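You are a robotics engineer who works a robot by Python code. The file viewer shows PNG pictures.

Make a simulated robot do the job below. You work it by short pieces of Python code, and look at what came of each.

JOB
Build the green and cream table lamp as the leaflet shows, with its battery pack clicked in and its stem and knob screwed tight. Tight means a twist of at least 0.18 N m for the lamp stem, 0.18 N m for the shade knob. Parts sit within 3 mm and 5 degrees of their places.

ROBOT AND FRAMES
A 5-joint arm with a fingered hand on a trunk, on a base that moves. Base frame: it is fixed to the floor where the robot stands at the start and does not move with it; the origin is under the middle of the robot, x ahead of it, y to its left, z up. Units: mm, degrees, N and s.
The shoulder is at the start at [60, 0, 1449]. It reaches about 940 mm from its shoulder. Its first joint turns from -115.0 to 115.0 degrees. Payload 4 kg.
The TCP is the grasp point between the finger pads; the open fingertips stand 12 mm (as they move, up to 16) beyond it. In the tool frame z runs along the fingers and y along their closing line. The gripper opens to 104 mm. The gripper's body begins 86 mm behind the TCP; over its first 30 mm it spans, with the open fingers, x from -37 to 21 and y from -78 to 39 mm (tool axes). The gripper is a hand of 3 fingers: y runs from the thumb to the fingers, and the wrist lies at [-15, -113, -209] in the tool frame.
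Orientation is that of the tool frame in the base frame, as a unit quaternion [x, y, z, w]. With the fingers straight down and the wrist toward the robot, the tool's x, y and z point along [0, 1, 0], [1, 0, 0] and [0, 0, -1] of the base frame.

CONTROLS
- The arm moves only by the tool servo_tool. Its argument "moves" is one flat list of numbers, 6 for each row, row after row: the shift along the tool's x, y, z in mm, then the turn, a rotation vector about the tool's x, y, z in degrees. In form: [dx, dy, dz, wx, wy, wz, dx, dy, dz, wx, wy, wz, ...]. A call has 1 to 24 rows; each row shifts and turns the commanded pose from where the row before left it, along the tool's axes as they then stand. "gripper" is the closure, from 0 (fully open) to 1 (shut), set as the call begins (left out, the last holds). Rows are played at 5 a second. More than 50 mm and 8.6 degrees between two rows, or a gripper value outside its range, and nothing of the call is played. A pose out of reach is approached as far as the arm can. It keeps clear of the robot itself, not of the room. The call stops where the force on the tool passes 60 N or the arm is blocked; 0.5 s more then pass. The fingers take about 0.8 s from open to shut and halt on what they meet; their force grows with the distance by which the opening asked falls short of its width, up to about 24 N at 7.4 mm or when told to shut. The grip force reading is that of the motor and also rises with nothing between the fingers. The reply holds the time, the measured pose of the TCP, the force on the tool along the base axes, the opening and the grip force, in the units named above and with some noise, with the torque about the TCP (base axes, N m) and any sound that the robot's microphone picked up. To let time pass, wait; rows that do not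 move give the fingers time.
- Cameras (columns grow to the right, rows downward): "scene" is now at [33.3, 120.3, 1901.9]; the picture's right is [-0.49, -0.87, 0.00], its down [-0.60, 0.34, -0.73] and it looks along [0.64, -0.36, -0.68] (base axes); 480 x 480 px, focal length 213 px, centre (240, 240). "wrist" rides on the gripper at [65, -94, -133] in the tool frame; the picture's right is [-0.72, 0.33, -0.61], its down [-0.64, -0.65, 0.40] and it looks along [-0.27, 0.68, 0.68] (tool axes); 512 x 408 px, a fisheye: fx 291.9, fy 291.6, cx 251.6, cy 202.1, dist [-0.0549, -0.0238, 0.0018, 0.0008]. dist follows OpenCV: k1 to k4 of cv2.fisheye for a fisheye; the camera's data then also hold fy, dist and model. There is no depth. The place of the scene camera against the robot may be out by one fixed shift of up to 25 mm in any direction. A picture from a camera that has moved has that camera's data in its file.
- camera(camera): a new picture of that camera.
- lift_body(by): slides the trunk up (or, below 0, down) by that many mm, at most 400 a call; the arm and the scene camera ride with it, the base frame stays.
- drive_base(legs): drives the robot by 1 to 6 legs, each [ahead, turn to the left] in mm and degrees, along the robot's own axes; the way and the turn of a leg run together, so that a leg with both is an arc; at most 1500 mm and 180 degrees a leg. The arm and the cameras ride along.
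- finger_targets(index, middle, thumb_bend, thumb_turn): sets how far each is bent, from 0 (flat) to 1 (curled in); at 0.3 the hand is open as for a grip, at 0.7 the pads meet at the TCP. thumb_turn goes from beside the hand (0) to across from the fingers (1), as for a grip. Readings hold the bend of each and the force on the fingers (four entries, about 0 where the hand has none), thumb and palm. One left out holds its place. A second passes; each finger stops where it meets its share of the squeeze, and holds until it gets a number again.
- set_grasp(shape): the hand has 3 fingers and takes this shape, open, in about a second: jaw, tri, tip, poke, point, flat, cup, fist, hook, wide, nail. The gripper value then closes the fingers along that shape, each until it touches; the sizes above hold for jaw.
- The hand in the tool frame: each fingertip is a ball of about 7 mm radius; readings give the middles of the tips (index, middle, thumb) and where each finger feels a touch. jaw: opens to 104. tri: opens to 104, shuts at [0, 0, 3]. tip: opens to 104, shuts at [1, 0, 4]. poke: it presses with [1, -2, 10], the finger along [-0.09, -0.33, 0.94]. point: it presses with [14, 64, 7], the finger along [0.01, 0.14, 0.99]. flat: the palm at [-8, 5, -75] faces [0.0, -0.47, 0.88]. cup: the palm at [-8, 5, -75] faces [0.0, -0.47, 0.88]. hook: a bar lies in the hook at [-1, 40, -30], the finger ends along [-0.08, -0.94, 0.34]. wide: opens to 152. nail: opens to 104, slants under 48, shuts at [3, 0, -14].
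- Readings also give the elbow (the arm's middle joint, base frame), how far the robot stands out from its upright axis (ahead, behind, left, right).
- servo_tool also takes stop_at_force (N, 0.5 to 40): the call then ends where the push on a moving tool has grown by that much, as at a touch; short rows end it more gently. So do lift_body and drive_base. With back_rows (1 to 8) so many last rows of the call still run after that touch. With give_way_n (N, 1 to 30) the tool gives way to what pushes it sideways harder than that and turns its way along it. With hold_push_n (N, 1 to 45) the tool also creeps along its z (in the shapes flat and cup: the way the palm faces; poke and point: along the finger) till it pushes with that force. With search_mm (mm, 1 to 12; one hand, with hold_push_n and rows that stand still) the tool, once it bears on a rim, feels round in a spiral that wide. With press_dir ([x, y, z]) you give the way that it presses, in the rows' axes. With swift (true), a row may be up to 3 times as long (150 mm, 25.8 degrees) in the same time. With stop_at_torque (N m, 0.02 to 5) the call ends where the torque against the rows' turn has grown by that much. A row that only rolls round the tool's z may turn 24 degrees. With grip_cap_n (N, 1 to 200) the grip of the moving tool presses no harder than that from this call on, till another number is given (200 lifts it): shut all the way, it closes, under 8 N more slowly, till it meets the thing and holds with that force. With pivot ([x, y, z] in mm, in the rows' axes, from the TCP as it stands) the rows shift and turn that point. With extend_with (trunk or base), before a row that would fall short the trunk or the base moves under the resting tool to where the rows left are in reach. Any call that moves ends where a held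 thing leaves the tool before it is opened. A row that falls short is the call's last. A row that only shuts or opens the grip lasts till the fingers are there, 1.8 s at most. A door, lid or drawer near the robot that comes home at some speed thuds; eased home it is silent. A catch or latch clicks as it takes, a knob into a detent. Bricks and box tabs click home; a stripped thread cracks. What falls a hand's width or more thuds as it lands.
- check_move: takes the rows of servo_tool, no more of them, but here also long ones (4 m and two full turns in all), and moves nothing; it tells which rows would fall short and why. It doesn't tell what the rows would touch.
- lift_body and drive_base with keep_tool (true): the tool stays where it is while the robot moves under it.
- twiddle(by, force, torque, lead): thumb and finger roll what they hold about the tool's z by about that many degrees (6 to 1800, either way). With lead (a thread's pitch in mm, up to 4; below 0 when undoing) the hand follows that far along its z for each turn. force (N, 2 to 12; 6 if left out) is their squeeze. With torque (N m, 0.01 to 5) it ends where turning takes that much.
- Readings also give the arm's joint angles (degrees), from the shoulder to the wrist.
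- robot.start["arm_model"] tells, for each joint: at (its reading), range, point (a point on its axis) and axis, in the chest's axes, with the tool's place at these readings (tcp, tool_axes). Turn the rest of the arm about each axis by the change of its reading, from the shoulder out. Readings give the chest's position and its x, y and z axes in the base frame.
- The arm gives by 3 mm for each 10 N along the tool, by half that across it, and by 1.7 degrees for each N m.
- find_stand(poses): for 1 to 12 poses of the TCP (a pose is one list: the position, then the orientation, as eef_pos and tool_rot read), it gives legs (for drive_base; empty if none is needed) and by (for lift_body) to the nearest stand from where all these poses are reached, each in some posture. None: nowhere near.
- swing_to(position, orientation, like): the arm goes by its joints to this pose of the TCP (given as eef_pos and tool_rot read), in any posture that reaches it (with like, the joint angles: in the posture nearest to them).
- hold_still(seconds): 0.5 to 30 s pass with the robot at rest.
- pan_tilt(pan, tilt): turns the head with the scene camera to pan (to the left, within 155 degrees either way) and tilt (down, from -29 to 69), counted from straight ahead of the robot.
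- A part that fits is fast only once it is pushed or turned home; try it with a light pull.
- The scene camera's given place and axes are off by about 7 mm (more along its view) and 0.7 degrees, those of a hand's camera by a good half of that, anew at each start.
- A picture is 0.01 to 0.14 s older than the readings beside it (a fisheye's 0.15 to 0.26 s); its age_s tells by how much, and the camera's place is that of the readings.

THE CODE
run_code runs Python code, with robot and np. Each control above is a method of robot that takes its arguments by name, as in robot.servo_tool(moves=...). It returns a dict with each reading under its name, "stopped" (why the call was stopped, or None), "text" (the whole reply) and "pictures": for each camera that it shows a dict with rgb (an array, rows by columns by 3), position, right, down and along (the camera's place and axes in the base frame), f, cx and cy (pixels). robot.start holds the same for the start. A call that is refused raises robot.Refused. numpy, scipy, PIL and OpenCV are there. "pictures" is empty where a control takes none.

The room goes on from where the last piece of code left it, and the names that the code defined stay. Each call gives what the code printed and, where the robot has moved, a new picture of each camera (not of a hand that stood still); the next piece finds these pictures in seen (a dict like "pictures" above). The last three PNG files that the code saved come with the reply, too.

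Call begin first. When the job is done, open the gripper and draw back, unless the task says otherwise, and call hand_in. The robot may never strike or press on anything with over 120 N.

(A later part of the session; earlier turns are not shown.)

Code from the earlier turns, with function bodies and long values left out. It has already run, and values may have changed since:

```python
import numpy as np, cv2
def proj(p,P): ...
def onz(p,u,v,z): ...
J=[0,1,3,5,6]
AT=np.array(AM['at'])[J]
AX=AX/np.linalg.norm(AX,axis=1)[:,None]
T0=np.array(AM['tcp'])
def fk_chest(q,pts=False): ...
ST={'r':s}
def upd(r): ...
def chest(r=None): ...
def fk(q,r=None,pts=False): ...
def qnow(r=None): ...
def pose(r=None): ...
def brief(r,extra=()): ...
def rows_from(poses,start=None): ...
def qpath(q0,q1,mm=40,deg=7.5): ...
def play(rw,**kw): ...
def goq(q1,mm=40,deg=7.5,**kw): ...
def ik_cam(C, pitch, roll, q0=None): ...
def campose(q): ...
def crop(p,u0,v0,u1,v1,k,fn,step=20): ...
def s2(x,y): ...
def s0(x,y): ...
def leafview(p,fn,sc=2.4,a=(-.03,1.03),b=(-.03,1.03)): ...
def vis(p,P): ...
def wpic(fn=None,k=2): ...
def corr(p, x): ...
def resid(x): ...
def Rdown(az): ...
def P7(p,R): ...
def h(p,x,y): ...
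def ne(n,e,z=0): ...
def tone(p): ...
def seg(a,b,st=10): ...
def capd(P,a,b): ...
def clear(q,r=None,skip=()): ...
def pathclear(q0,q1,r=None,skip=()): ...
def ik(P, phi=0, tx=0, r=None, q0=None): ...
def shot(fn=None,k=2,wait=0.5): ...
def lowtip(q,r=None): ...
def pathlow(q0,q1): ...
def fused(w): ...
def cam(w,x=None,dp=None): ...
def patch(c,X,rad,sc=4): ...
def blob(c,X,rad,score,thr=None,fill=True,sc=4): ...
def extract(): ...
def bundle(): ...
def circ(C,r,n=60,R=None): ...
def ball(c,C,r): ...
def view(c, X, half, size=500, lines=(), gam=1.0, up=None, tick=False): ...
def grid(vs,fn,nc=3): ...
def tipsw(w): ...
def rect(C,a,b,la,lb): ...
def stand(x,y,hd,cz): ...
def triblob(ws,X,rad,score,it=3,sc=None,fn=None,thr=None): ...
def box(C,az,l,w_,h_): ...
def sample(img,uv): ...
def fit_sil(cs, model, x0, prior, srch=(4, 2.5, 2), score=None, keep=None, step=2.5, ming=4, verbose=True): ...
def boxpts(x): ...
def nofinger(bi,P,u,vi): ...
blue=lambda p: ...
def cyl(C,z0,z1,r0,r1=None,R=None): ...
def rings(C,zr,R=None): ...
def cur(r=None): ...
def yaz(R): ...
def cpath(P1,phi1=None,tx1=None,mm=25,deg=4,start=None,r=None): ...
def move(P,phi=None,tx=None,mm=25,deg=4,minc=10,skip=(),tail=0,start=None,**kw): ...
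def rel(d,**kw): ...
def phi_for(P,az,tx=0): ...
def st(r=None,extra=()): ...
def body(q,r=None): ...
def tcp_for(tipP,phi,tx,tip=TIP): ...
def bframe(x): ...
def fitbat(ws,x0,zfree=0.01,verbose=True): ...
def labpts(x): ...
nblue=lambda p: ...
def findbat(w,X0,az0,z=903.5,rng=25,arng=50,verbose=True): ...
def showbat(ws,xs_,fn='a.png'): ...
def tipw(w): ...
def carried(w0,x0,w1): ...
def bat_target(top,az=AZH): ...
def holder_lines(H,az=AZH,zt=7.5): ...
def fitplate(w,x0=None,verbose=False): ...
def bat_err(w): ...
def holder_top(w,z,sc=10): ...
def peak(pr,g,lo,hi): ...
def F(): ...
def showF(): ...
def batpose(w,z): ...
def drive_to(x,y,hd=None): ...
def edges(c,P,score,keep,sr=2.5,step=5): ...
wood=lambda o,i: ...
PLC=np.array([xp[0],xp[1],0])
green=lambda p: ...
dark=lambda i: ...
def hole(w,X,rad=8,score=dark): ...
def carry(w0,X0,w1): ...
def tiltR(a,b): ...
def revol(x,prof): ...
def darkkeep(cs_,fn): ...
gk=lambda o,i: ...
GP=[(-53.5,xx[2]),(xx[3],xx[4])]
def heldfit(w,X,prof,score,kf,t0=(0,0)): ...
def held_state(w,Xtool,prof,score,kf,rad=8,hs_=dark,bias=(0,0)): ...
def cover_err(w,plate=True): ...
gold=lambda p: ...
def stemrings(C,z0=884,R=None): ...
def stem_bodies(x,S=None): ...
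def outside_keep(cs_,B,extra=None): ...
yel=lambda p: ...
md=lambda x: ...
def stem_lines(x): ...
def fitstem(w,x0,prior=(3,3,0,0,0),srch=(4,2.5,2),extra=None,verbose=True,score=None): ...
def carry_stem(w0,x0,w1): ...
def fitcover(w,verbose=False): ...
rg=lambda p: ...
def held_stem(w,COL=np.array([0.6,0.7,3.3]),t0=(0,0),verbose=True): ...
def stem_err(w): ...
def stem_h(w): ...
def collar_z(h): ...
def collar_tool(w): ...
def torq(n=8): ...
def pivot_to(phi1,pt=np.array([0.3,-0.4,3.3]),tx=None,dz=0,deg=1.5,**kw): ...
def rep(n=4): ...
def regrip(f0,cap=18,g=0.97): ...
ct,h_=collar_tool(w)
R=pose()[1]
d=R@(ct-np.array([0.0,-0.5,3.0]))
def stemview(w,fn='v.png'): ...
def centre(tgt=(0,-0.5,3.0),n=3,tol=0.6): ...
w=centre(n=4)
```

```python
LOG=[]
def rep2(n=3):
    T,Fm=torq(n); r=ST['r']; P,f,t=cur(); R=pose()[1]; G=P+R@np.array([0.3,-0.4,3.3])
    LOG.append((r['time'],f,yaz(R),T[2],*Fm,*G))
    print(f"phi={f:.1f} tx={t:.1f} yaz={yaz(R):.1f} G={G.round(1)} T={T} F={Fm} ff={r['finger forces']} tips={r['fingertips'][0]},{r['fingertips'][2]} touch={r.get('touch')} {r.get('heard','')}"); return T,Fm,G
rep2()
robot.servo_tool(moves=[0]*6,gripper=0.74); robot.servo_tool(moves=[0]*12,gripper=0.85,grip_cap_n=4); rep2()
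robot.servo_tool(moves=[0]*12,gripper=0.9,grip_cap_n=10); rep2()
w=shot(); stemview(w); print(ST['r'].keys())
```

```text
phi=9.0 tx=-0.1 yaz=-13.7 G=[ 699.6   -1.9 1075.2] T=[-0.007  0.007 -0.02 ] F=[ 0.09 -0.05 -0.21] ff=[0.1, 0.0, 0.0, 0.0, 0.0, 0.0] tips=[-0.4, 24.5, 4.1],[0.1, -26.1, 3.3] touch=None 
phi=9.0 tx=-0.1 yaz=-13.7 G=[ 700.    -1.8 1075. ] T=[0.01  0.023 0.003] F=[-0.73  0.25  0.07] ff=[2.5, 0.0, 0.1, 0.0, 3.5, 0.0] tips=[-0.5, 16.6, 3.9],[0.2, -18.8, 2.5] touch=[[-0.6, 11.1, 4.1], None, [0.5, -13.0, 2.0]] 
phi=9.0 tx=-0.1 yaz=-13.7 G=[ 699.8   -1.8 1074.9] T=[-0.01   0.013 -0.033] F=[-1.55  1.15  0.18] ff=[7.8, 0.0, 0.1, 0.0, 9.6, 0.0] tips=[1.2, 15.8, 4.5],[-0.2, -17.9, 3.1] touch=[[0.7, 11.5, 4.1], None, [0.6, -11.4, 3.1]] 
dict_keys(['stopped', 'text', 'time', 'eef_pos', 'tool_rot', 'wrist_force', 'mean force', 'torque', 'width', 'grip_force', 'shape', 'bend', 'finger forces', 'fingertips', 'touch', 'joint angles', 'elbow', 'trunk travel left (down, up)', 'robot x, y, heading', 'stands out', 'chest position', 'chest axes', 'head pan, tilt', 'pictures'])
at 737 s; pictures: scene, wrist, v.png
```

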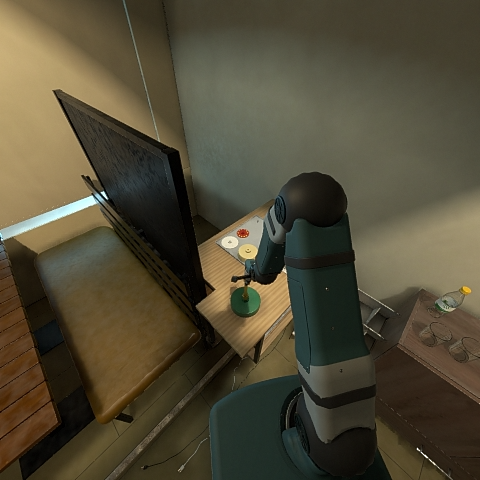

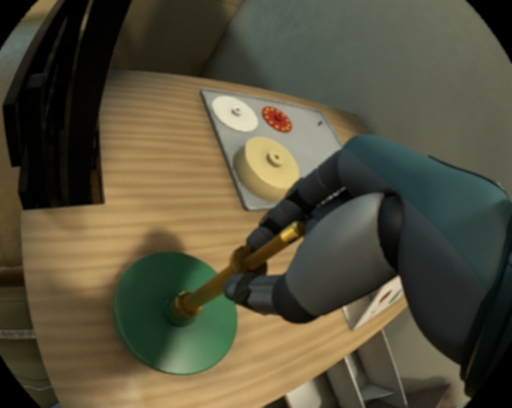

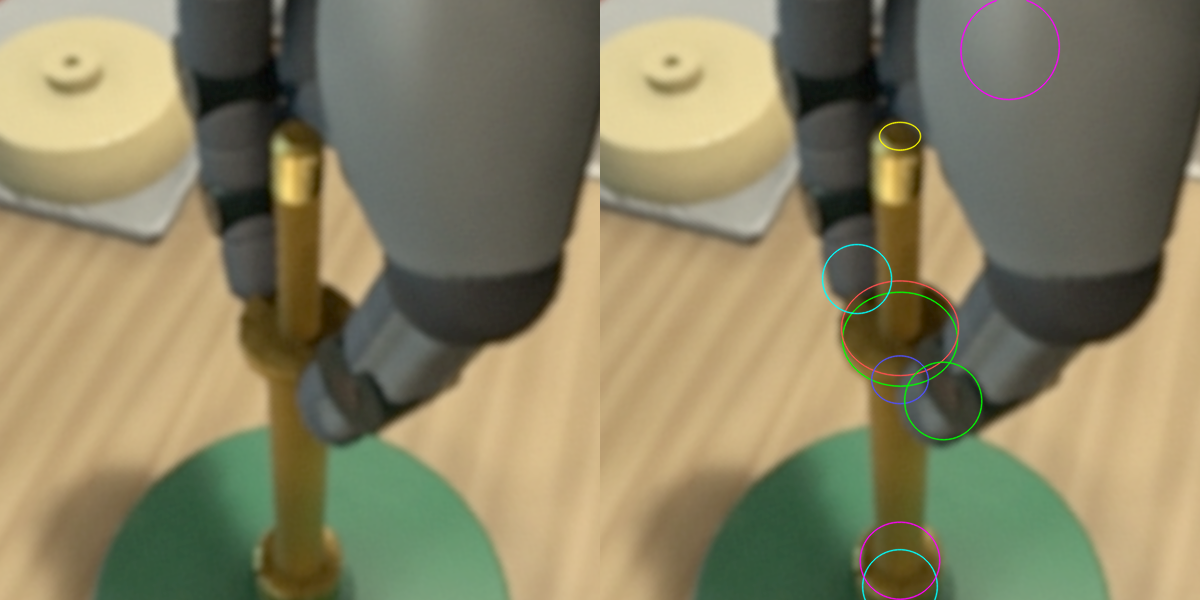

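```python
rel([-0.4,0.4,0],tail=1); 
robot.servo_tool(moves=[0]*12,gripper=0.97,grip_cap_n=18); T,Fm,G0=rep2()
for f in (12,15,18):
    pivot_to(f); T,Fm,G=rep2()
    if np.linalg.norm(G-G0)>2.5 or np.linalg.norm(Fm)>4: break
```

```text
phi=9.0 tx=-0.1 yaz=-13.7 G=[ 697.8   -0.7 1075. ] T=[-0.007  0.    -0.003] F=[-0.12  0.52 -0.12] ff=[15.8, 0.0, 0.1, 0.1, 16.0, 0.0] tips=[1.2, 15.8, 4.5],[1.6, -16.7, 3.3] touch=[[-0.3, 11.6, 3.5], None, [-0.3, -12.1, 2.8]] 
phi=11.8 tx=-0.0 yaz=-17.5 G=[ 698.    -0.7 1075. ] T=[ 0.03  -0.017 -0.007] F=[-1.2  -0.29 -0.13] ff=[16.0, 0.1, 0.1, 0.0, 16.7, 0.1] tips=[1.2, 15.8, 4.5],[0.0, -17.2, 3.3] touch=[[1.4, 11.0, 3.6], None, [-0.3, -11.3, 2.4]] 
phi=15.2 tx=-0.1 yaz=-21.7 G=[ 698.2   -1.  1075.1] T=[-0.007 -0.01   0.067] F=[-1.54  0.52 -0.14] ff=[15.7, 0.1, 0.0, 0.0, 17.7, 0.0] tips=[1.2, 15.8, 4.5],[0.0, -17.5, 3.1] touch=[[0.5, 12.2, 4.1], None, [-0.2, -12.3, 2.8]] 
phi=17.8 tx=-0.0 yaz=-24.7 G=[ 697.8   -0.8 1075.1] T=[ 0.007 -0.01   0.137] F=[-0.4  -0.43 -0.06] ff=[16.9, 0.0, 0.1, 0.0, 17.2, 0.1] tips=[1.2, 15.8, 4.5],[-0.2, -16.5, 2.8] touch=[[0.7, 12.2, 3.1], None, [-0.7, -11.6, 3.2]]
at 747 s; pictures: scene, wrist
```

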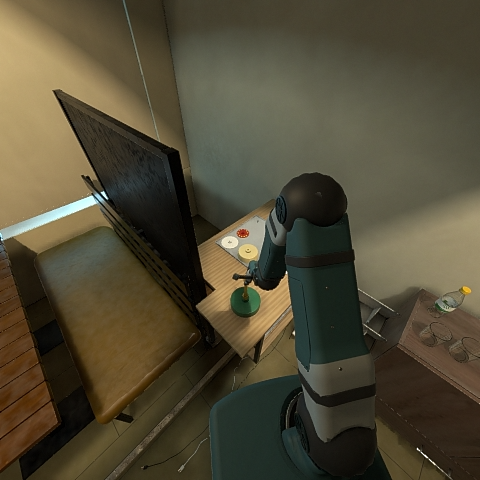

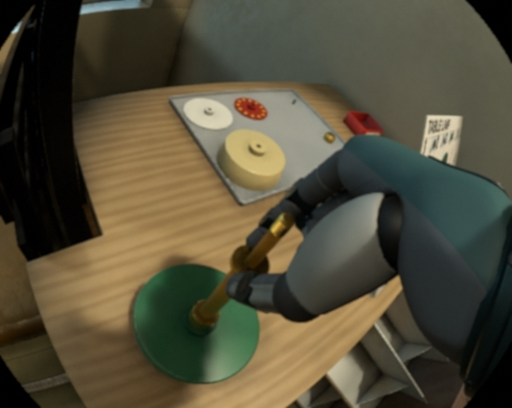

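```python
for f in (20,22,24,26,28):
    pivot_to(f); T,Fm,G=rep2(4)
    if np.linalg.norm(G-G0)>2.5 or np.linalg.norm(Fm)>3.5 or T[2]>0.25: break
```

```text
phi=20.2 tx=-0.5 yaz=-27.7 G=[ 701.6   -1.8 1077.4] T=[-0.112 -0.088 -0.065] F=[4.39 5.34 5.42] ff=[12.9, 0.0, 0.0, 0.0, 6.1, 0.0] tips=[2.5, 6.9, 2.0],[9.7, -0.2, -0.8] touch=[[0.7, 2.9, 1.9], None, [1.9, -9.7, -21.1]]
at 750 s; pictures: scene, wrist
```

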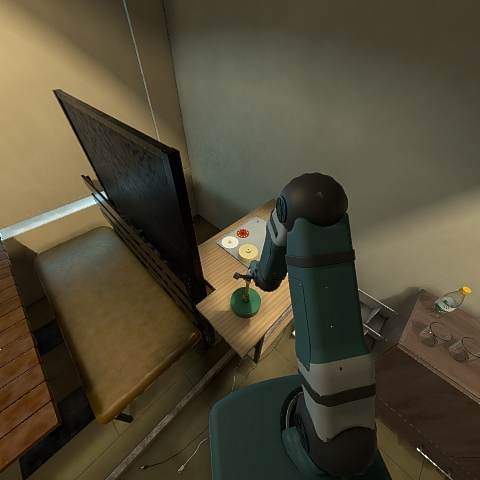

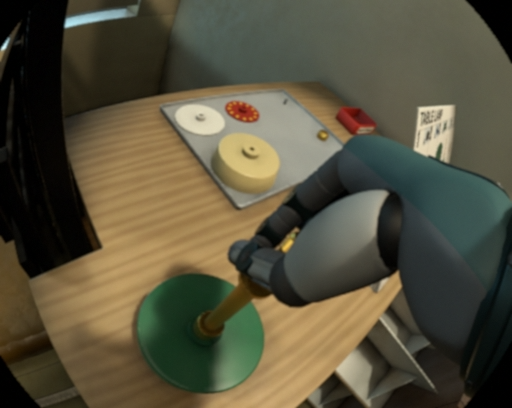

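```python
w0=shot('w0.png'); print(ST['r']['text'])
for g in (0.9,0.8,0.66):
    r=upd(robot.servo_tool(moves=[0]*6*2, gripper=g, grip_cap_n=4)); rep2(2)
w=shot('w.png'); print(collar_tool(w),fitcover(w)); print(ST['r']['text'])
```

```text
time: 750.5
eef_pos: [701.3, -3.2, 1080.4]
tool_rot: [0.842, 0.51, 0.153, -0.087]
wrist_force: [4.0, 6.1, 4.9]
mean force: [4.01, 5.75, 5.47]
torque: [-0.1, -0.1, -0.05]
width: 10.6
grip_force: 17.7
shape: tip
bend: [0.71, 1.0, 0.74, 0.98]
finger forces: [12.9, 0.0, 0.0, 0.0, 6.1, 0.0]
fingertips: [[2.5, 6.9, 2.0], [-7.5, -1.7, -58.9], [9.7, -0.2, -0.8]]
touch: [[0.8, 3.2, 2.1], -, [1.9, -8.3, -21.2]]
joint angles: [-0.6, 37.0, 0.0, 131.8, 0.0, -30.7, 31.2]
elbow: [449.6, -21.5, 1610.7]
trunk travel left (down, up): [-876.0, 114.0]
robot x, y, heading: [159.2, -5.9, -3.8]
stands out: [574.0, 286.0, 326.0, 326.0]
chest position: [159.8, -3.9, 1362.2]
chest axes: [[0.9979, -0.064, -0.0001], [0.064, 0.9979, -0.0008], [0.0002, 0.0008, 1.0]]
head pan, tilt: [-9.9, 45.0]
phi=20.2 tx=-0.9 yaz=-27.7 G=[ 701.9   -4.2 1079.1] T=[-0.105  0.    -0.05 ] F=[ 1.01  4.9  -0.02] ff=[0.0, 0.0, 0.0, 0.0, 4.9, 0.1] tips=[3.1, 7.5, 3.5],[9.9, -1.8, -1.0] touch=[None, None, [2.6, -8.8, -20.9]] 
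phi=20.3 tx=-1.0 yaz=-27.8 G=[ 704.5   -4.9 1079. ] T=[-0.015 -0.025 -0.1  ] F=[2.17 5.15 1.66] ff=[0.0, 0.1, 0.1, 0.0, 7.3, 0.0] tips=[2.9, 11.0, 2.7],[7.7, -7.1, 0.8] touch=[None, None, [1.8, -14.7, -20.4]] 
phi=20.7 tx=-0.9 yaz=-28.5 G=[ 705.3   -6.2 1087. ] T=[ 0.185  0.21  -0.38 ] F=[ 5.7   9.01 17.62] ff=[0.0, 0.1, 0.1, 0.0, 25.5, 0.0] tips=[0.5, 25.0, 4.5],[0.0, -29.7, 4.2] touch=[None, None, [-4.1, -30.8, 7.2]] 
(array([-0.337, -7.36 ,  9.45 ]), np.float64(944.59)) [699.18    0.183   0.   ]
time: 758.6
eef_pos: [704.6, -7.2, 1089.9]
tool_rot: [0.845, 0.504, 0.158, -0.086]
wrist_force: [3.7, 10.0, 17.2]
mean force: [4.07, 9.6, 18.2]
torque: [0.22, 0.32, -0.34]
width: 37.2
grip_force: 0.0
shape: tip
bend: [0.56, 0.93, 0.55, 1.0]
finger forces: [0.0, 0.1, 0.0, 0.1, 22.1, 0.0]
fingertips: [[0.5, 25.0, 4.5], [-8.5, -4.7, -46.9], [-1.4, -28.3, 3.0]]
touch: [-, -, [-5.6, -29.3, 7.1]]
joint angles: [0.0, 35.9, 0.0, 131.5, 0.0, -29.8, 31.7]
elbow: [451.3, -20.3, 1612.4]
trunk travel left (down, up): [-876.0, 114.0]
robot x, y, heading: [159.2, -5.9, -3.8]
stands out: [589.0, 286.0, 326.0, 326.0]
chest position: [158.5, -2.8, 1362.5]
chest axes: [[0.9979, -0.064, 0.0008], [0.064, 0.9979, -0.0013], [-0.0007, 0.0013, 1.0]]
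head pan, tilt: [-9.9, 45.0]
at 759 s; pictures: scene, wrist, w0.png, w.png
```

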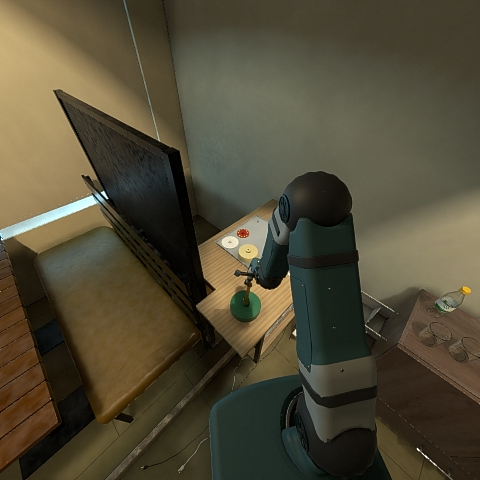

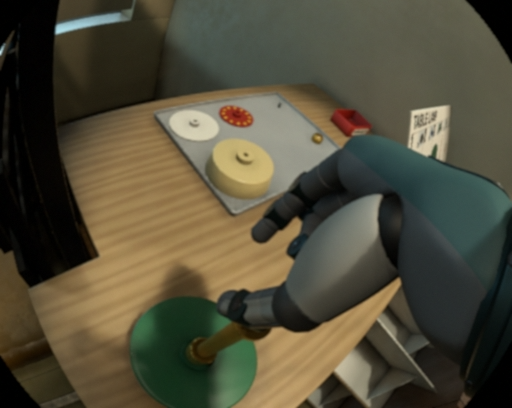

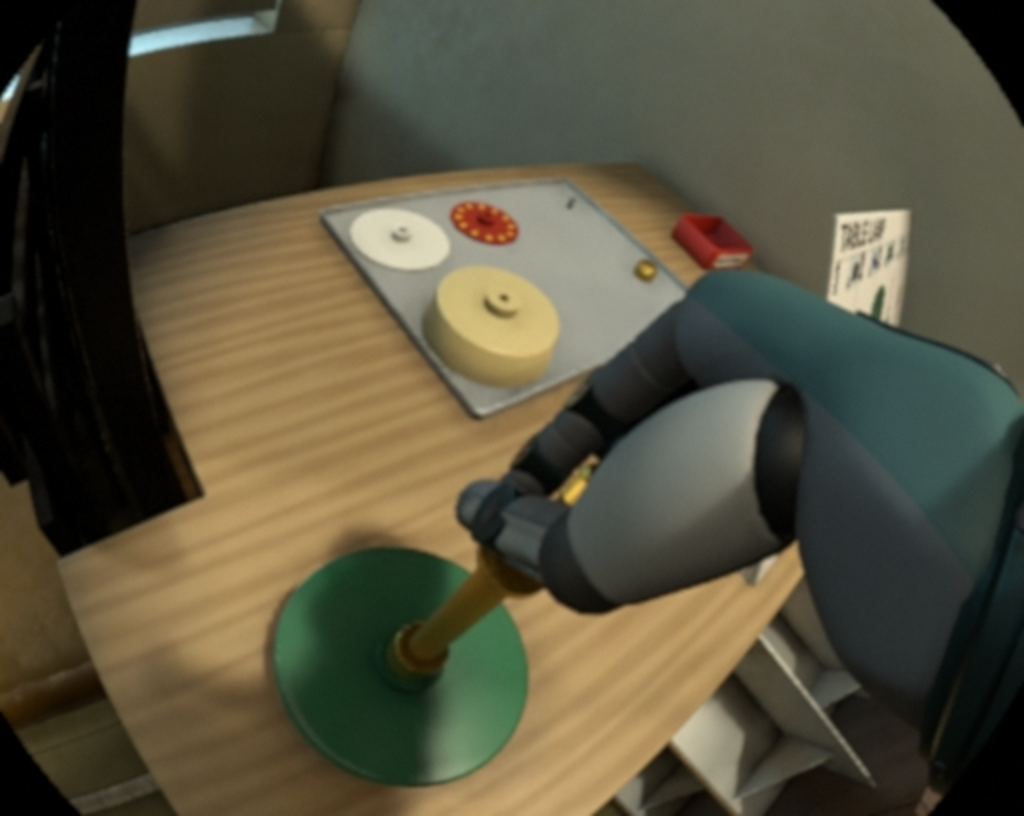

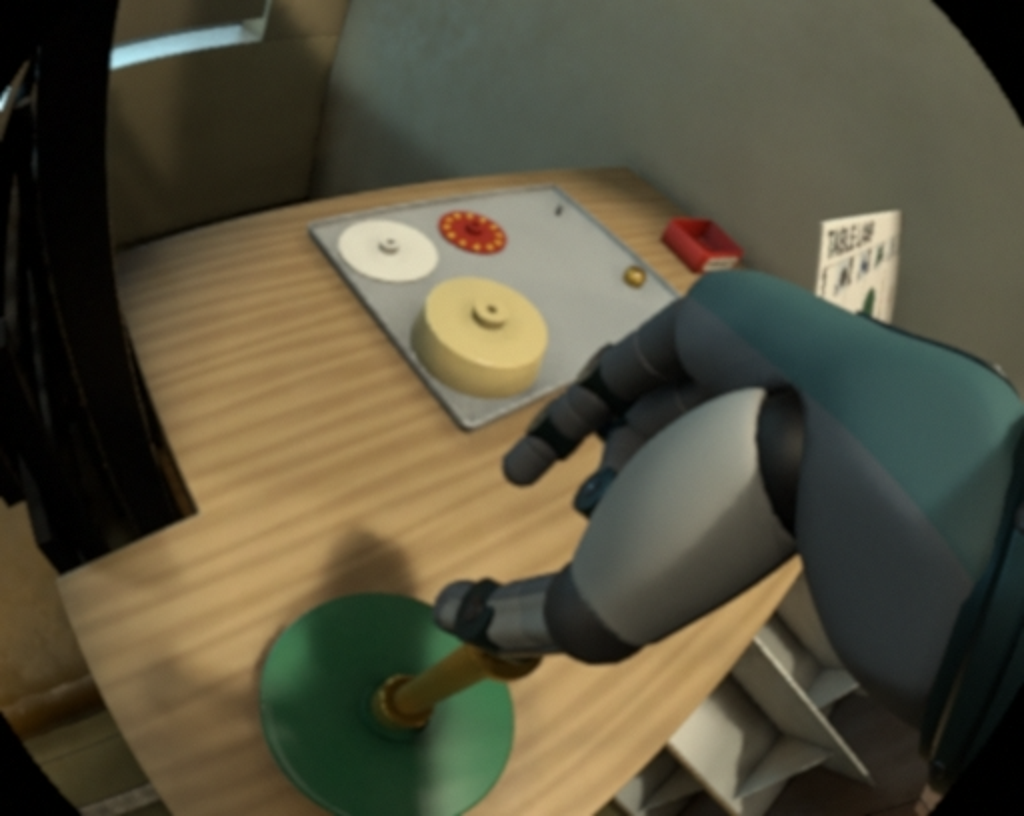

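```python
c=cam(w); p,R=c['fp']
print(GP, p, R.round(3))
tch=p+R@np.array([-5.6,-29.3,7.1]); print('touch',tch,'thumb',tipsw(w)[2])
# rays
def ray(c,u,v):
    a=onz(c,u,v,900.); d=a-c['position']; return d/np.linalg.norm(d)
print(onz(c,403/2,702/2,960), onz(c,505/2,648/2,1075))
def lamp_lines(x):
    Rl=tiltR(x[3],x[4]); O=np.array(x[:3])
    return stem_lines(x)+[circ(O+Rl[:,2]*(z-1.5),r,R=Rl) for z,r in GP]
x0=np.array([690,-3,942,0,0.])
Q=onz(c,505/2,648/2,1075); Fo=onz(c,403/2,702/2,962); ax=(Q-Fo)/np.linalg.norm(Q-Fo); print(ax,np.linalg.norm(Q-Fo))
x0=np.r_[Fo-ax*21,-np.degrees(np.arcsin(ax[1])),np.degrees(np.arcsin(ax[0]))]; print(x0)
v=view(c,Fo+ax*40,110,700,lamp_lines(x0)+[ball(c,t,7) for t in tipsw(w)],gam=0.7)
sc=seen['scene']; v2=view(sc,np.array([700,0,980.]),170,700,lamp_lines(x0),gam=.7)
grid([v['rgb'],v,v2['rgb'],v2],'v.png',2)
```

```text
[(-53.5, np.float64(67.65338145748504)), (np.float64(-17.66667770535562), np.float64(68.95420559196317))] [ 704.644   -6.255 1089.452] [[ 0.442  0.879  0.18 ]
 [ 0.825 -0.477  0.304]
 [ 0.353  0.014 -0.935]]
touch [ 677.693    5.251 1080.425] thumb [ 679.69     6.991 1085.757]
Traceback (most recent call last):
  File "code117", line 6, in ray
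    a=onz(c,u,v,900.); d=a-c['position']; return d/np.linalg.norm(d)
  File "code2", line 27, in onz
    d=ray(p,u,v); o=np.array(p['position']); return o+d*(z-o[2])/d[2]
  File "code117", line 6, in ray
    a=onz(c,u,v,900.); d=a-c['position']; return d/np.linalg.norm(d)
  File "code2", line 27, in onz
    d=ray(p,u,v); o=np.array(p['position']); return o+d*(z-o[2])/d[2]
RecursionError: maximum recursion depth exceeded
at 759 s; pictures: none, as the robot has not moved
```

```python
def ray(p,u,v):
    if p.get('dist') is not None:
        K=np.array([[p['f'],0,p['cx']],[0,p.get('fy',p['f']),p['cy']],[0,0,1.]])
        a=np.array([(u-K[0,2])/K[0,0],(v-K[1,2])/K[1,1]]); td=np.linalg.norm(a); k=p['dist']; t=td
        for _ in range(30): t=td/(1+k[0]*t**2+k[1]*t**4+k[2]*t**6+k[3]*t**8)
        d=np.r_[np.sin(t)*a/(td+1e-12),np.cos(t)]
    else: d=np.array([(u-p['cx'])/p['f'],(v-p['cy'])/p['f'],1.])
    d=d[0]*np.array(p['right'])+d[1]*np.array(p['down'])+d[2]*np.array(p['along']); return d/np.linalg.norm(d)
print(proj(c,onz(c,100,350,900)),proj(seen['scene'],onz(seen['scene'],100,350,900)))
def lamp_lines(x):
    Rl=tiltR(x[3],x[4]); O=np.array(x[:3])
    return stem_lines(x)+[circ(O+Rl[:,2]*(z-1.5),r,R=Rl) for z,r in GP]
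Q=onz(c,505/2,648/2,1076); Fo=onz(c,403/2,702/2,966); ax=(Q-Fo)/np.linalg.norm(Q-Fo); print(Q,Fo,ax,np.linalg.norm(Q-Fo))
x0=np.r_[Fo-ax*21,-np.degrees(np.arcsin(ax[1])),np.degrees(np.arcsin(ax[0]))]; print(x0)
v=view(c,Fo+ax*40,110,700,lamp_lines(x0)+[ball(c,t,7) for t in tipsw(w)],gam=0.7)
sc=seen['scene']; v2=view(sc,np.array([700,0,980.]),170,700,lamp_lines(x0),gam=.7)
grid([v['rgb'],v,v2['rgb'],v2],'v.png',2)
```

```text
[100. 350.] [ 99.995 349.98 ]
[ 670.724   -6.191 1076.   ] [672.607   4.988 966.   ] [-0.017 -0.101  0.995] 110.58263580235868
[672.965   7.111 945.111   5.802  -0.976]
at 759 s; pictures: v.png
```

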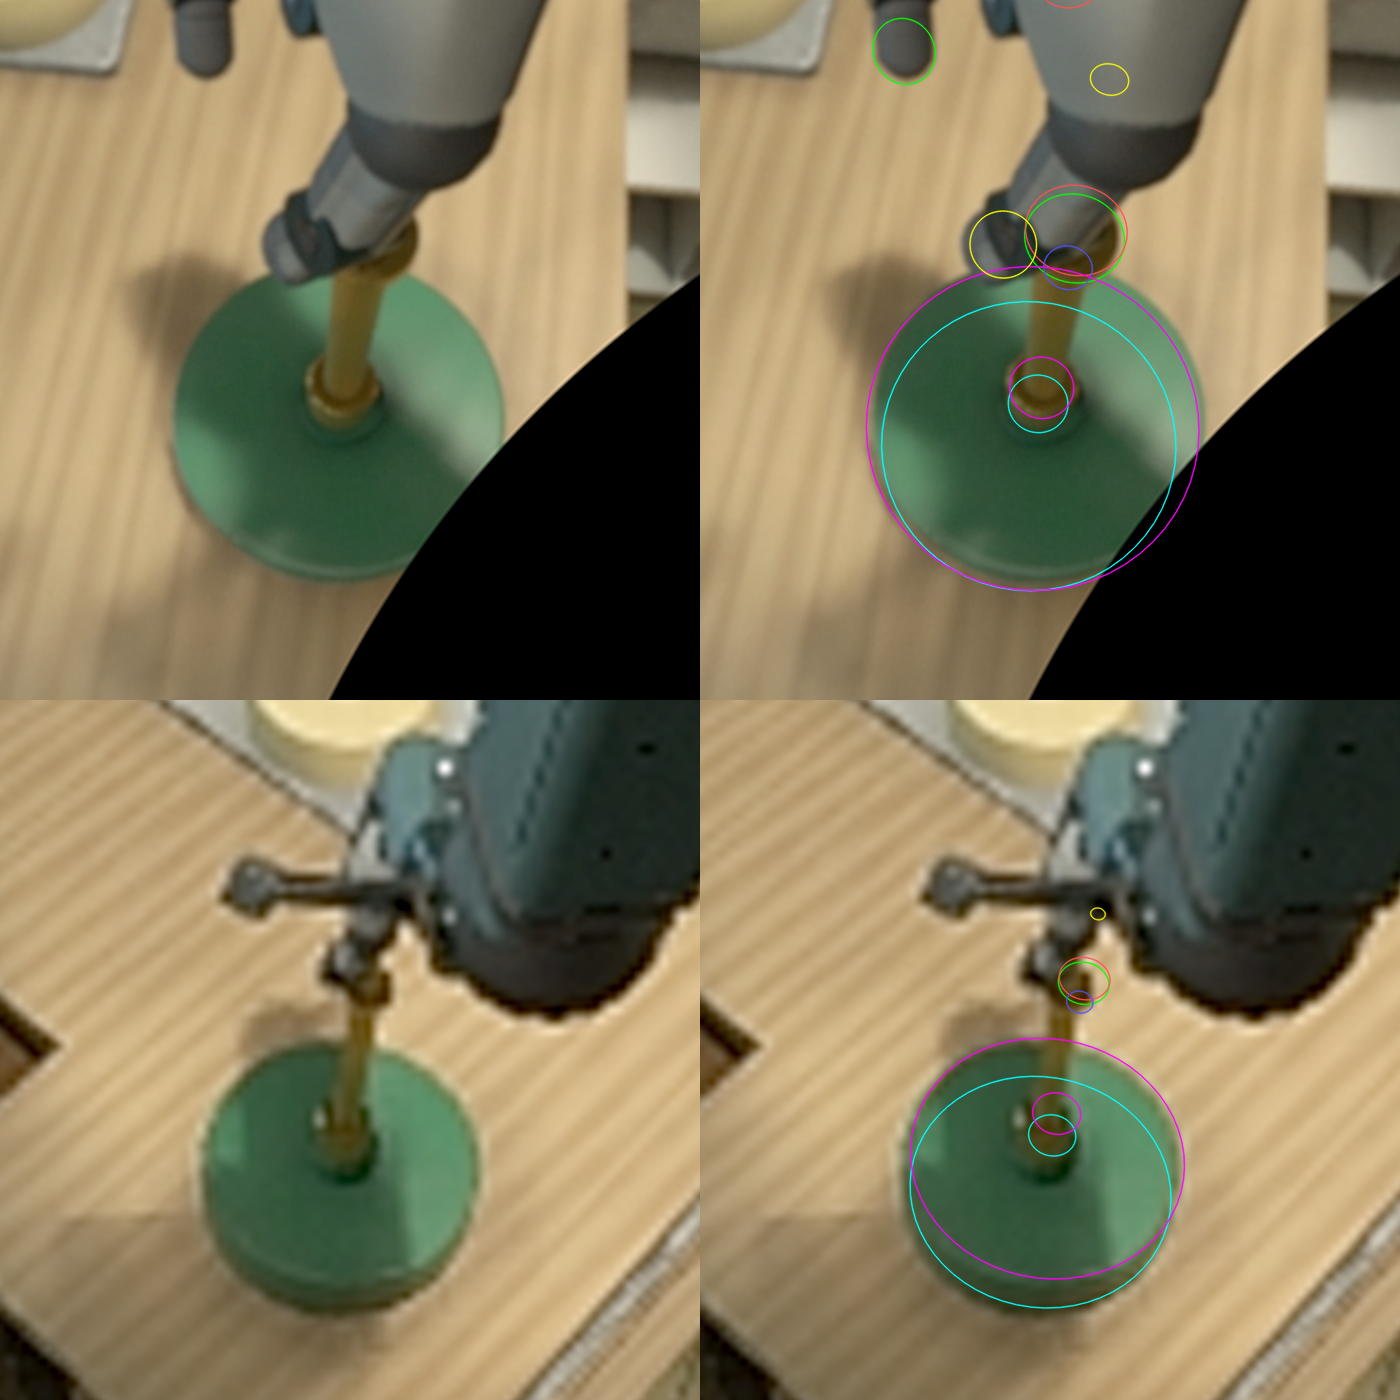

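```python
for i in range(10):
    Fm=F()
    if np.linalg.norm(Fm)<1.0: break
    d=Fm/np.linalg.norm(Fm)*2.5
    Rn=pose()[1]
    r=upd(robot.servo_tool(moves=[*map(float,Rn.T@d),0,0,0]+[0]*12)); rep2(1); print(ST['r']['eef_pos'],r['stopped'])
w=shot('w.png')
```

```text
phi=20.6 tx=0.1 yaz=-27.9 G=[ 702.7    2.  1084.4] T=[ 0.18  0.35 -0.28] F=[ 4.92  9.4  16.64] ff=[0.1, 0.1, 0.1, 0.0, 20.5, 0.0] tips=[0.5, 25.0, 4.5],[-1.3, -24.9, 2.7] touch=[None, None, [-6.0, -24.5, 6.7]] 
[702.4, 0.5, 1087.4] None
phi=20.6 tx=-0.0 yaz=-27.9 G=[ 702.7    2.  1084.3] T=[ 0.09  0.24 -0.25] F=[ 4.76  7.69 11.98] ff=[0.0, 0.0, 0.1, 0.1, 15.6, 0.0] tips=[0.5, 25.0, 4.5],[-0.8, -26.6, 2.7] touch=[None, None, [-6.3, -25.6, 5.8]] 
[702.4, 0.5, 1087.3] None
phi=20.6 tx=-0.2 yaz=-27.8 G=[ 702.5    1.8 1084. ] T=[-0.01  0.09 -0.23] F=[3.53 5.84 6.37] ff=[0.0, 0.1, 0.0, 0.0, 11.6, 0.0] tips=[0.5, 25.0, 4.5],[0.2, -26.0, 3.5] touch=[None, None, [-4.4, -25.8, 7.1]] 
[702.2, 0.3, 1087.0] None
phi=20.7 tx=-0.1 yaz=-27.8 G=[ 702.7    3.7 1083.5] T=[-0.01  0.02 -0.18] F=[3.25 5.25 2.85] ff=[0.0, 0.1, 0.1, 0.0, 7.3, 0.0] tips=[0.5, 25.0, 4.5],[0.2, -26.0, 3.5] touch=[None, None, [-5.3, -27.5, 7.2]] 
[702.4, 2.2, 1086.5] None
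phi=20.7 tx=-0.1 yaz=-27.7 G=[ 703.7    4.8 1083.8] T=[ 0.03 -0.03 -0.16] F=[0.16 5.72 0.59] ff=[0.0, 0.0, 0.0, 0.0, 6.0, 0.1] tips=[0.5, 25.0, 4.5],[-0.4, -27.3, 2.6] touch=[None, None, [-4.7, -30.5, 9.3]] 
[703.4, 3.3, 1086.8] None
phi=20.9 tx=-0.1 yaz=-27.6 G=[ 703.8    6.1 1084.2] T=[-0.02 -0.07 -0.12] F=[-1.12  4.8  -1.11] ff=[0.0, 0.0, 0.1, 0.0, 5.1, 0.1] tips=[0.5, 25.0, 4.5],[-0.4, -25.9, 2.8] touch=[None, None, [-5.4, -28.5, 8.6]] 
[703.5, 4.6, 1087.2] None
phi=20.9 tx=-0.0 yaz=-27.3 G=[ 702.1    8.7 1083.1] T=[ 0.   -0.01 -0.1 ] F=[-1.26  4.37  0.53] ff=[0.1, 0.0, 0.1, 0.1, 4.6, 0.0] tips=[0.5, 25.0, 4.5],[-0.1, -25.3, 2.5] touch=[None, None, [-5.8, -27.7, 9.4]] 
[701.8, 7.2, 1086.1] None
phi=20.8 tx=-0.0 yaz=-27.0 G=[ 701.5   11.6 1083. ] T=[ 0.   -0.02  0.02] F=[-0.42 -0.1   0.01] ff=[0.1, 0.0, 0.0, 0.0, 0.0, 0.0] tips=[0.5, 25.0, 4.5],[0.1, -25.4, 3.1] touch=None 
[701.2, 10.1, 1086.0] None
at 771 s; pictures: scene, wrist, w.png
```

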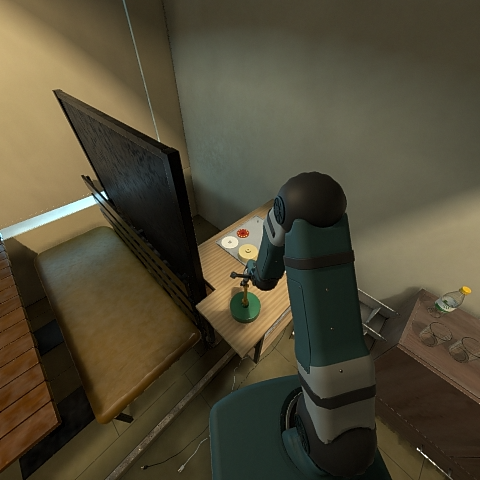

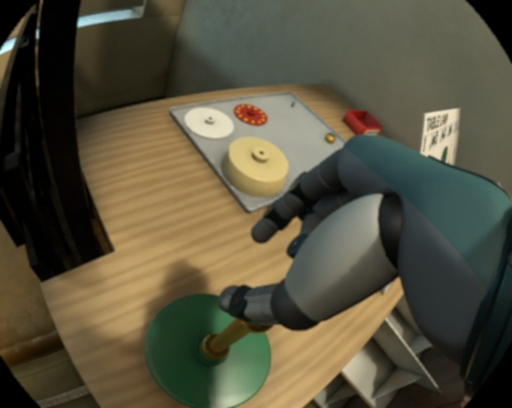

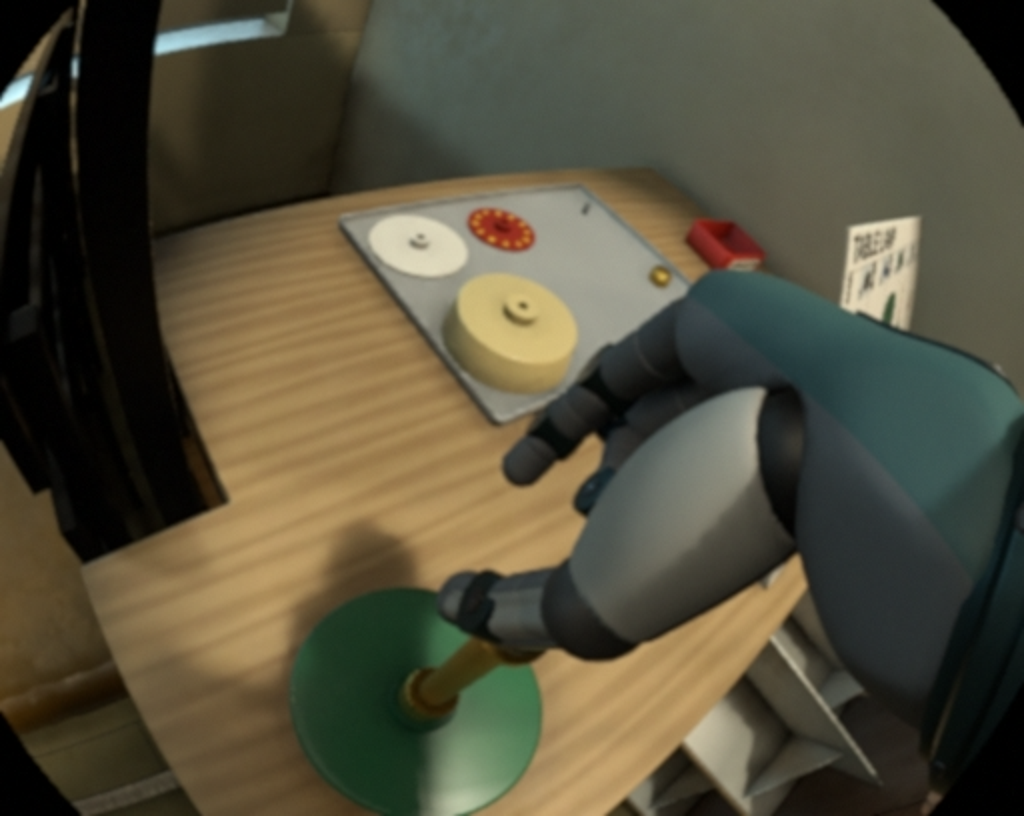

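```python
PLC0=PLC.copy()
def fitcover(w,verbose=False,srch=(4,2.5,2)):
    c=cam(w); x=fit_sil([c],lambda x:revol([x[0],x[1],937.5,0,0],[(-30,60),(GP[1][0],x[2])]),[PLC[0]-1,PLC[1],GP[1][1]+.4],[5,5,.3],srch=srch,score=green,keep=lambda bi,P,u,vi:darkkeep([c],gk)(bi,P,u,vi)&(P[:,2]>915)&(((P[:,:2]-PLC[:2])@(c['position'][:2]-PLC[:2]))<0.45*69*np.linalg.norm(c['position'][:2]-PLC[:2])),verbose=verbose)
    return np.array([x[0],x[1],0])
c=cam(w); print(onz(c,428/2,697/2,960))
PLC=np.r_[onz(c,428/2,697/2,960)[:2],0]
for _ in range(2):
    cc=fitcover(w,True,(8,4,2.5,2)); PLC=cc+[0.8,0,0]
x0=np.array([PLC[0],PLC[1],939,0,0])
v=view(c,x0[:3]+[0,0,60],110,700,lamp_lines(x0)+[ball(c,t,7) for t in tipsw(w)],gam=0.7)
grid([v['rgb'],v],'v.png',2)
p,R=c['fp']; print('collar',R.T@(x0[:3]+[0,0,135.8]-p),'top',R.T@(x0[:3]+[0,0,185.4]-p))
```

```text
[670.684   9.04  960.   ]
fit [672.42   6.58  69.01] sd [0.14 0.11 0.08] n 62 med 0.08
fit [672.42   6.58  69.02] sd [0.15 0.12 0.08] n 61 med 0.09
collar [-18.82  -23.589   5.036] top [ -1.161 -23.618 -41.313]
at 771 s; pictures: v.png
```

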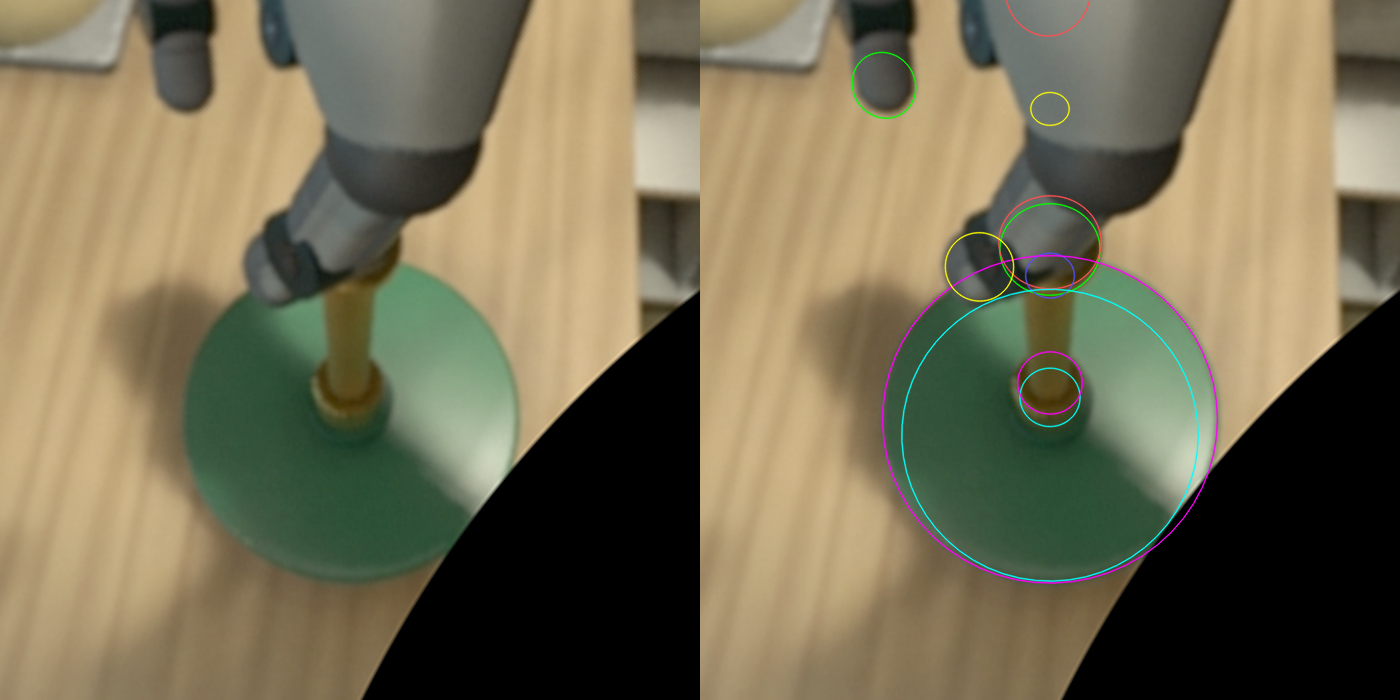

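```python
rel([0,1.5,4],mm=2,stop_at_force=2.5,tail=1); st()
rel([0,0,75],mm=6,stop_at_force=2.5,tail=1); st()
w=shot('w.png'); print(fitcover(w),stem_h(w))
```

```text
t=772.4 P=[ 702.    10.9 1091.4] phi=20.9 tx=0.0 yaz=-27.0 F=[0.1, -1.0, 0.1] T=[0.01, 0.02, -0.04] w=33.7 g=0.0 ff=[0.0, 0.0, 0.0, 0.0, 0.0, 0.0] tips=[[0.5, 25.0, 4.5], [-8.5, -4.7, -46.9], [0.1, -25.4, 3.1]] stop=None
t=776.0 P=[ 701.    12.  1166.4] phi=21.0 tx=0.1 yaz=-26.8 F=[0.0, -0.7, -0.3] T=[-0.02, -0.01, -0.01] w=33.7 g=0.0 ff=[0.0, 0.1, 0.1, 0.0, 0.0, 0.0] tips=[[0.5, 25.0, 4.5], [-8.5, -4.7, -46.9], [0.1, -25.4, 3.1]] stop=None
[672.495   7.114   0.   ] (np.float64(940.91), np.float64(0.34), np.float64(11.53))
at 777 s; pictures: scene, wrist, w.png
```

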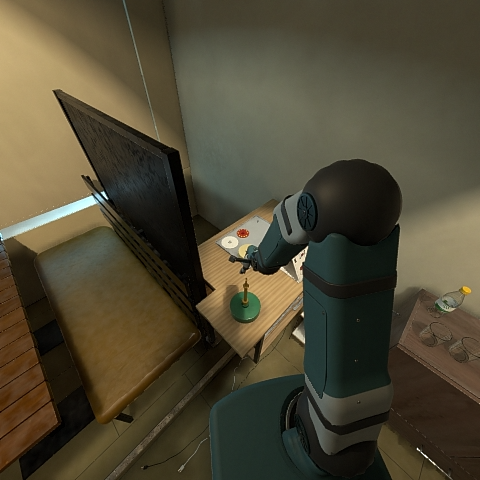

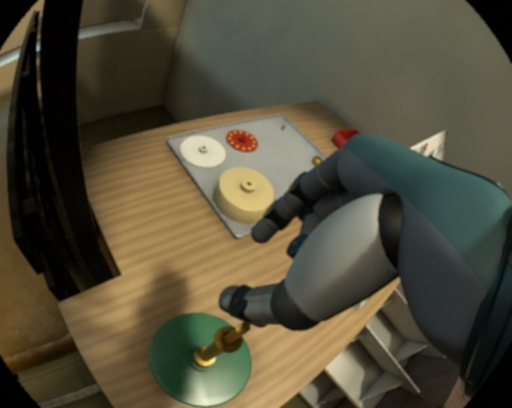

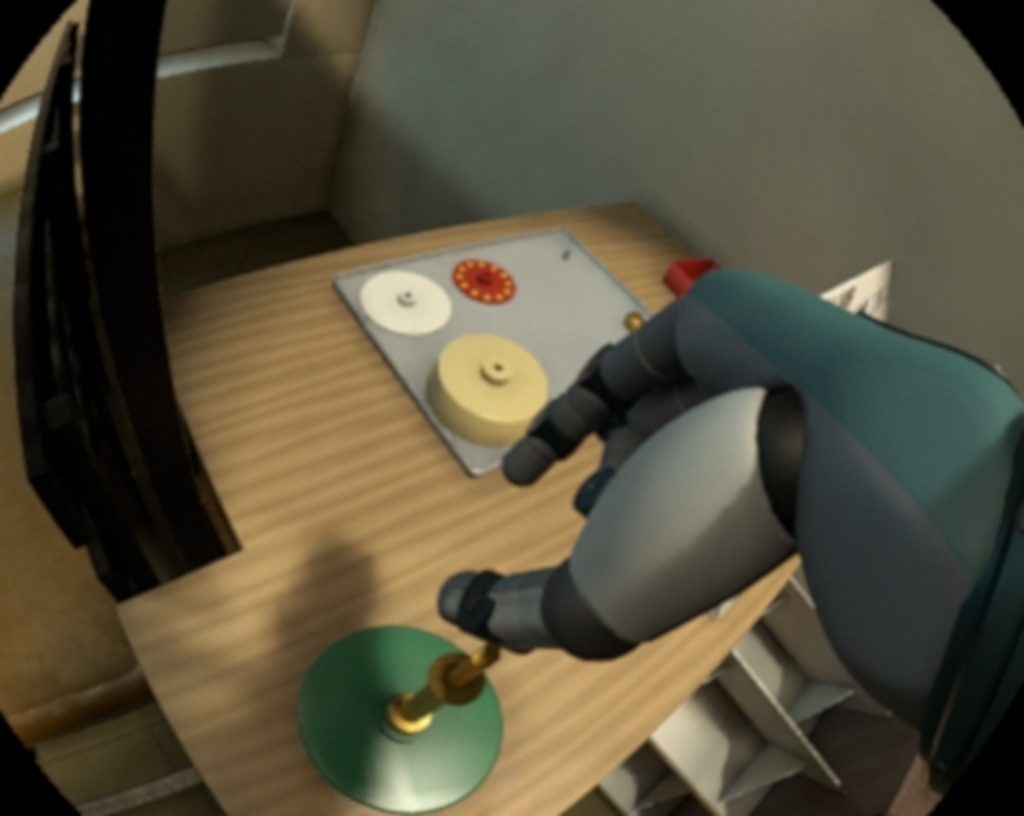

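```python
PLC=np.array([673.3,6.9,0])
r=upd(robot.servo_tool(moves=[0]*6,gripper=0.5))
PT=np.array([0.3,-0.4,3.5])
move(tcp_for(PLC+[0,0,1150],28,0,PT),28,0,tail=1); w=shot(); print(fitcover(w)); st()
move(tcp_for(PLC+[0,0,1040],28,0,PT),28,0,mm=8,stop_at_force=3,tail=1); w=shot('w.png'); print(fitcover(w)); st()
```

```text
Traceback (most recent call last):
  File "code24", line 33, in ik
    o=least_squares(f,np.clip(q0,RG[:,0]+.1,RG[:,1]-.1),bounds=(np.maximum(RG[:,0],[-200,-200,14,-200,-200]),RG[:,1]))
  File "code24", line 32, in f
    p,R=fk(q,r); return np.r_[p-P,300*(R[2,0]-np.sin(np.radians(phi))),300*(R[2,1]+np.sin(np.radians(tx)))]
        ~~^^^^^
  File "code3", line 21, in fk
    c,Rc=chest(r); o=fk_chest(q,True)
                     ~~~~~~~~^^^^^^^^
  File "code3", line 10, in fk_chest
    P.append(R@PT[i]+t)
             ~^~~~~~
ValueError: matmul: Input operand 1 does not have enough dimensions (has 0, gufunc core with signature (n?,k),(k,m?)->(n?,m?) requires 1)
at 777 s; pictures: scene, wrist
```

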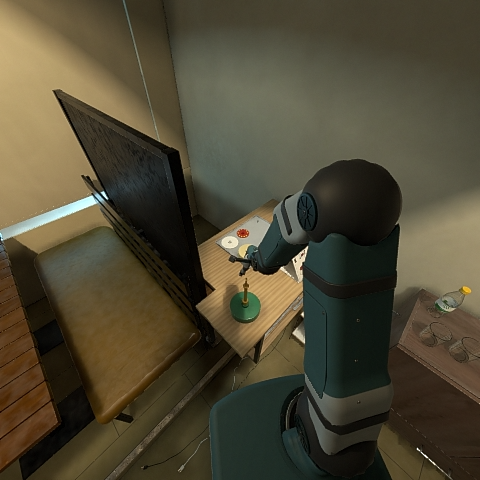

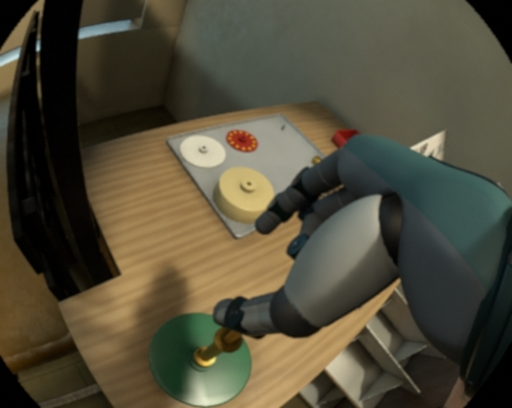

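```python
import types,builtins
used=set()
def names(co):
    out=set(co.co_names)
    for k in co.co_consts:
        if isinstance(k,types.CodeType): out|=names(k)
    return out
G_=globals()
for k,f in list(G_.items()):
    if isinstance(f,types.FunctionType) and f.__code__.co_filename.startswith('code'):
        used|={n for n in names(f.__code__) if n in G_}
print(sorted(n for n in used if not isinstance(G_[n],(types.FunctionType,types.ModuleType))))
print(sorted(n for n in used if isinstance(G_[n],(types.FunctionType))))
```

```text
['AT', 'AX', 'AZH', 'BAT_A', 'BAT_T', 'BL', 'CAL', 'CAMP', 'CAMR', 'ConvexHull', 'FE', 'FX', 'GP', 'GT', 'HOFF', 'J', 'LAB', 'LOG', 'OB', 'OBS', 'OBST', 'PLC', 'PT', 'PZ', 'R0', 'RG', 'Rot', 'S0', 'S2', 'SOFF', 'SP', 'ST', 'T', 'T0', 'TIP', 'V', 'W0', 'XCAL', 'Z', 'bad', 'e_', 'hl', 'hm', 'hs', 'keys', 'le', 'lu', 'n_', 'phB', 'r_', 'robot', 'roll', 's', 'txB', 'wH', 'x', 'xH', 'xp']
['F', 'ball', 'bframe', 'blob', 'body', 'box', 'boxpts', 'cam', 'capd', 'carried', 'chest', 'circ', 'clear', 'collar_tool', 'corr', 'cpath', 'cur', 'cyl', 'darkkeep', 'findbat', 'fit_sil', 'fitcover', 'fitplate', 'fitstem', 'fk', 'fk_chest', 'fused', 'gk', 'green', 'grid', 'held_state', 'held_stem', 'heldfit', 'hole', 'ik', 'labpts', 'least_squares', 'lowtip', 'move', 'names', 'nblue', 'outside_keep', 'patch', 'pivot_to', 'play', 'pose', 'proj', 'qnow', 'qpath', 'ray', 'rect', 'rel', 'rep', 'revol', 'rg', 'rings', 'rows_from', 'sample', 'shot', 'stem_bodies', 'stem_h', 'stem_lines', 'tcp_for', 'tiltR', 'tipsw', 'torq', 'tri', 'upd', 'view', 'vis', 'yaz', 'yel']
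at 777 s; pictures: none, as the robot has not moved
```

```python
PT=np.array(robot.start['arm_model']['point'])[J]
print(J,AT,AX,T0)
print(fk(qnow())[0],pose()[0])
assert np.linalg.norm(fk(qnow())[0]-pose()[0])<5
PIV=np.array([0.3,-0.4,3.5])
move(tcp_for(PLC+[0,0,1150],28,0,PIV),28,0,tail=1); w=shot(); print(fitcover(w)); st()
move(tcp_for(PLC+[0,0,1040],28,0,PIV),28,0,mm=8,stop_at_force=3,tail=1); w=shot('w.png'); print(fitcover(w)); st()
```

```text
[0, 1, 3, 5, 6] [ 33.79  67.7  146.26 -70.96   0.49] [[ 0.     0.    -1.   ]
 [ 0.556  0.831  0.   ]
 [ 0.556  0.831  0.   ]
 [ 0.556  0.831  0.   ]
 [ 0.5   -0.335 -0.799]] [ 296.8 -139.9 -429.9]
[ 703.075   11.752 1165.927] [ 701.1   12.1 1166.4]
[671.365   6.464   0.   ]
t=779.3 P=[ 672.6    4.1 1152.5] phi=27.9 tx=-0.0 yaz=-34.6 F=[0.03, 0.2, -0.23] T=[0.01, -0.03, 0.02] w=49.1 g=0.0 ff=[0.0, 0.1, 0.1, 0.0, 0.1, 0.1] tips=[[-0.2, 33.3, 3.9], [-8.5, -4.7, -46.9], [0.2, -34.9, 3.2]] stop=None
[672.666   6.265   0.   ]
t=784.7 P=[ 673.4    5.5 1043.7] phi=27.9 tx=-0.1 yaz=-34.6 F=[-0.05, 0.12, 0.03] T=[-0.02, -0.01, 0.02] w=49.1 g=0.0 ff=[0.1, 0.0, 0.1, 0.0, 0.1, 0.1] tips=[[-0.2, 33.3, 3.9], [-8.5, -4.7, -46.9], [0.2, -34.9, 3.2]] stop=None
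at 785 s; pictures: scene, wrist, w.png
```

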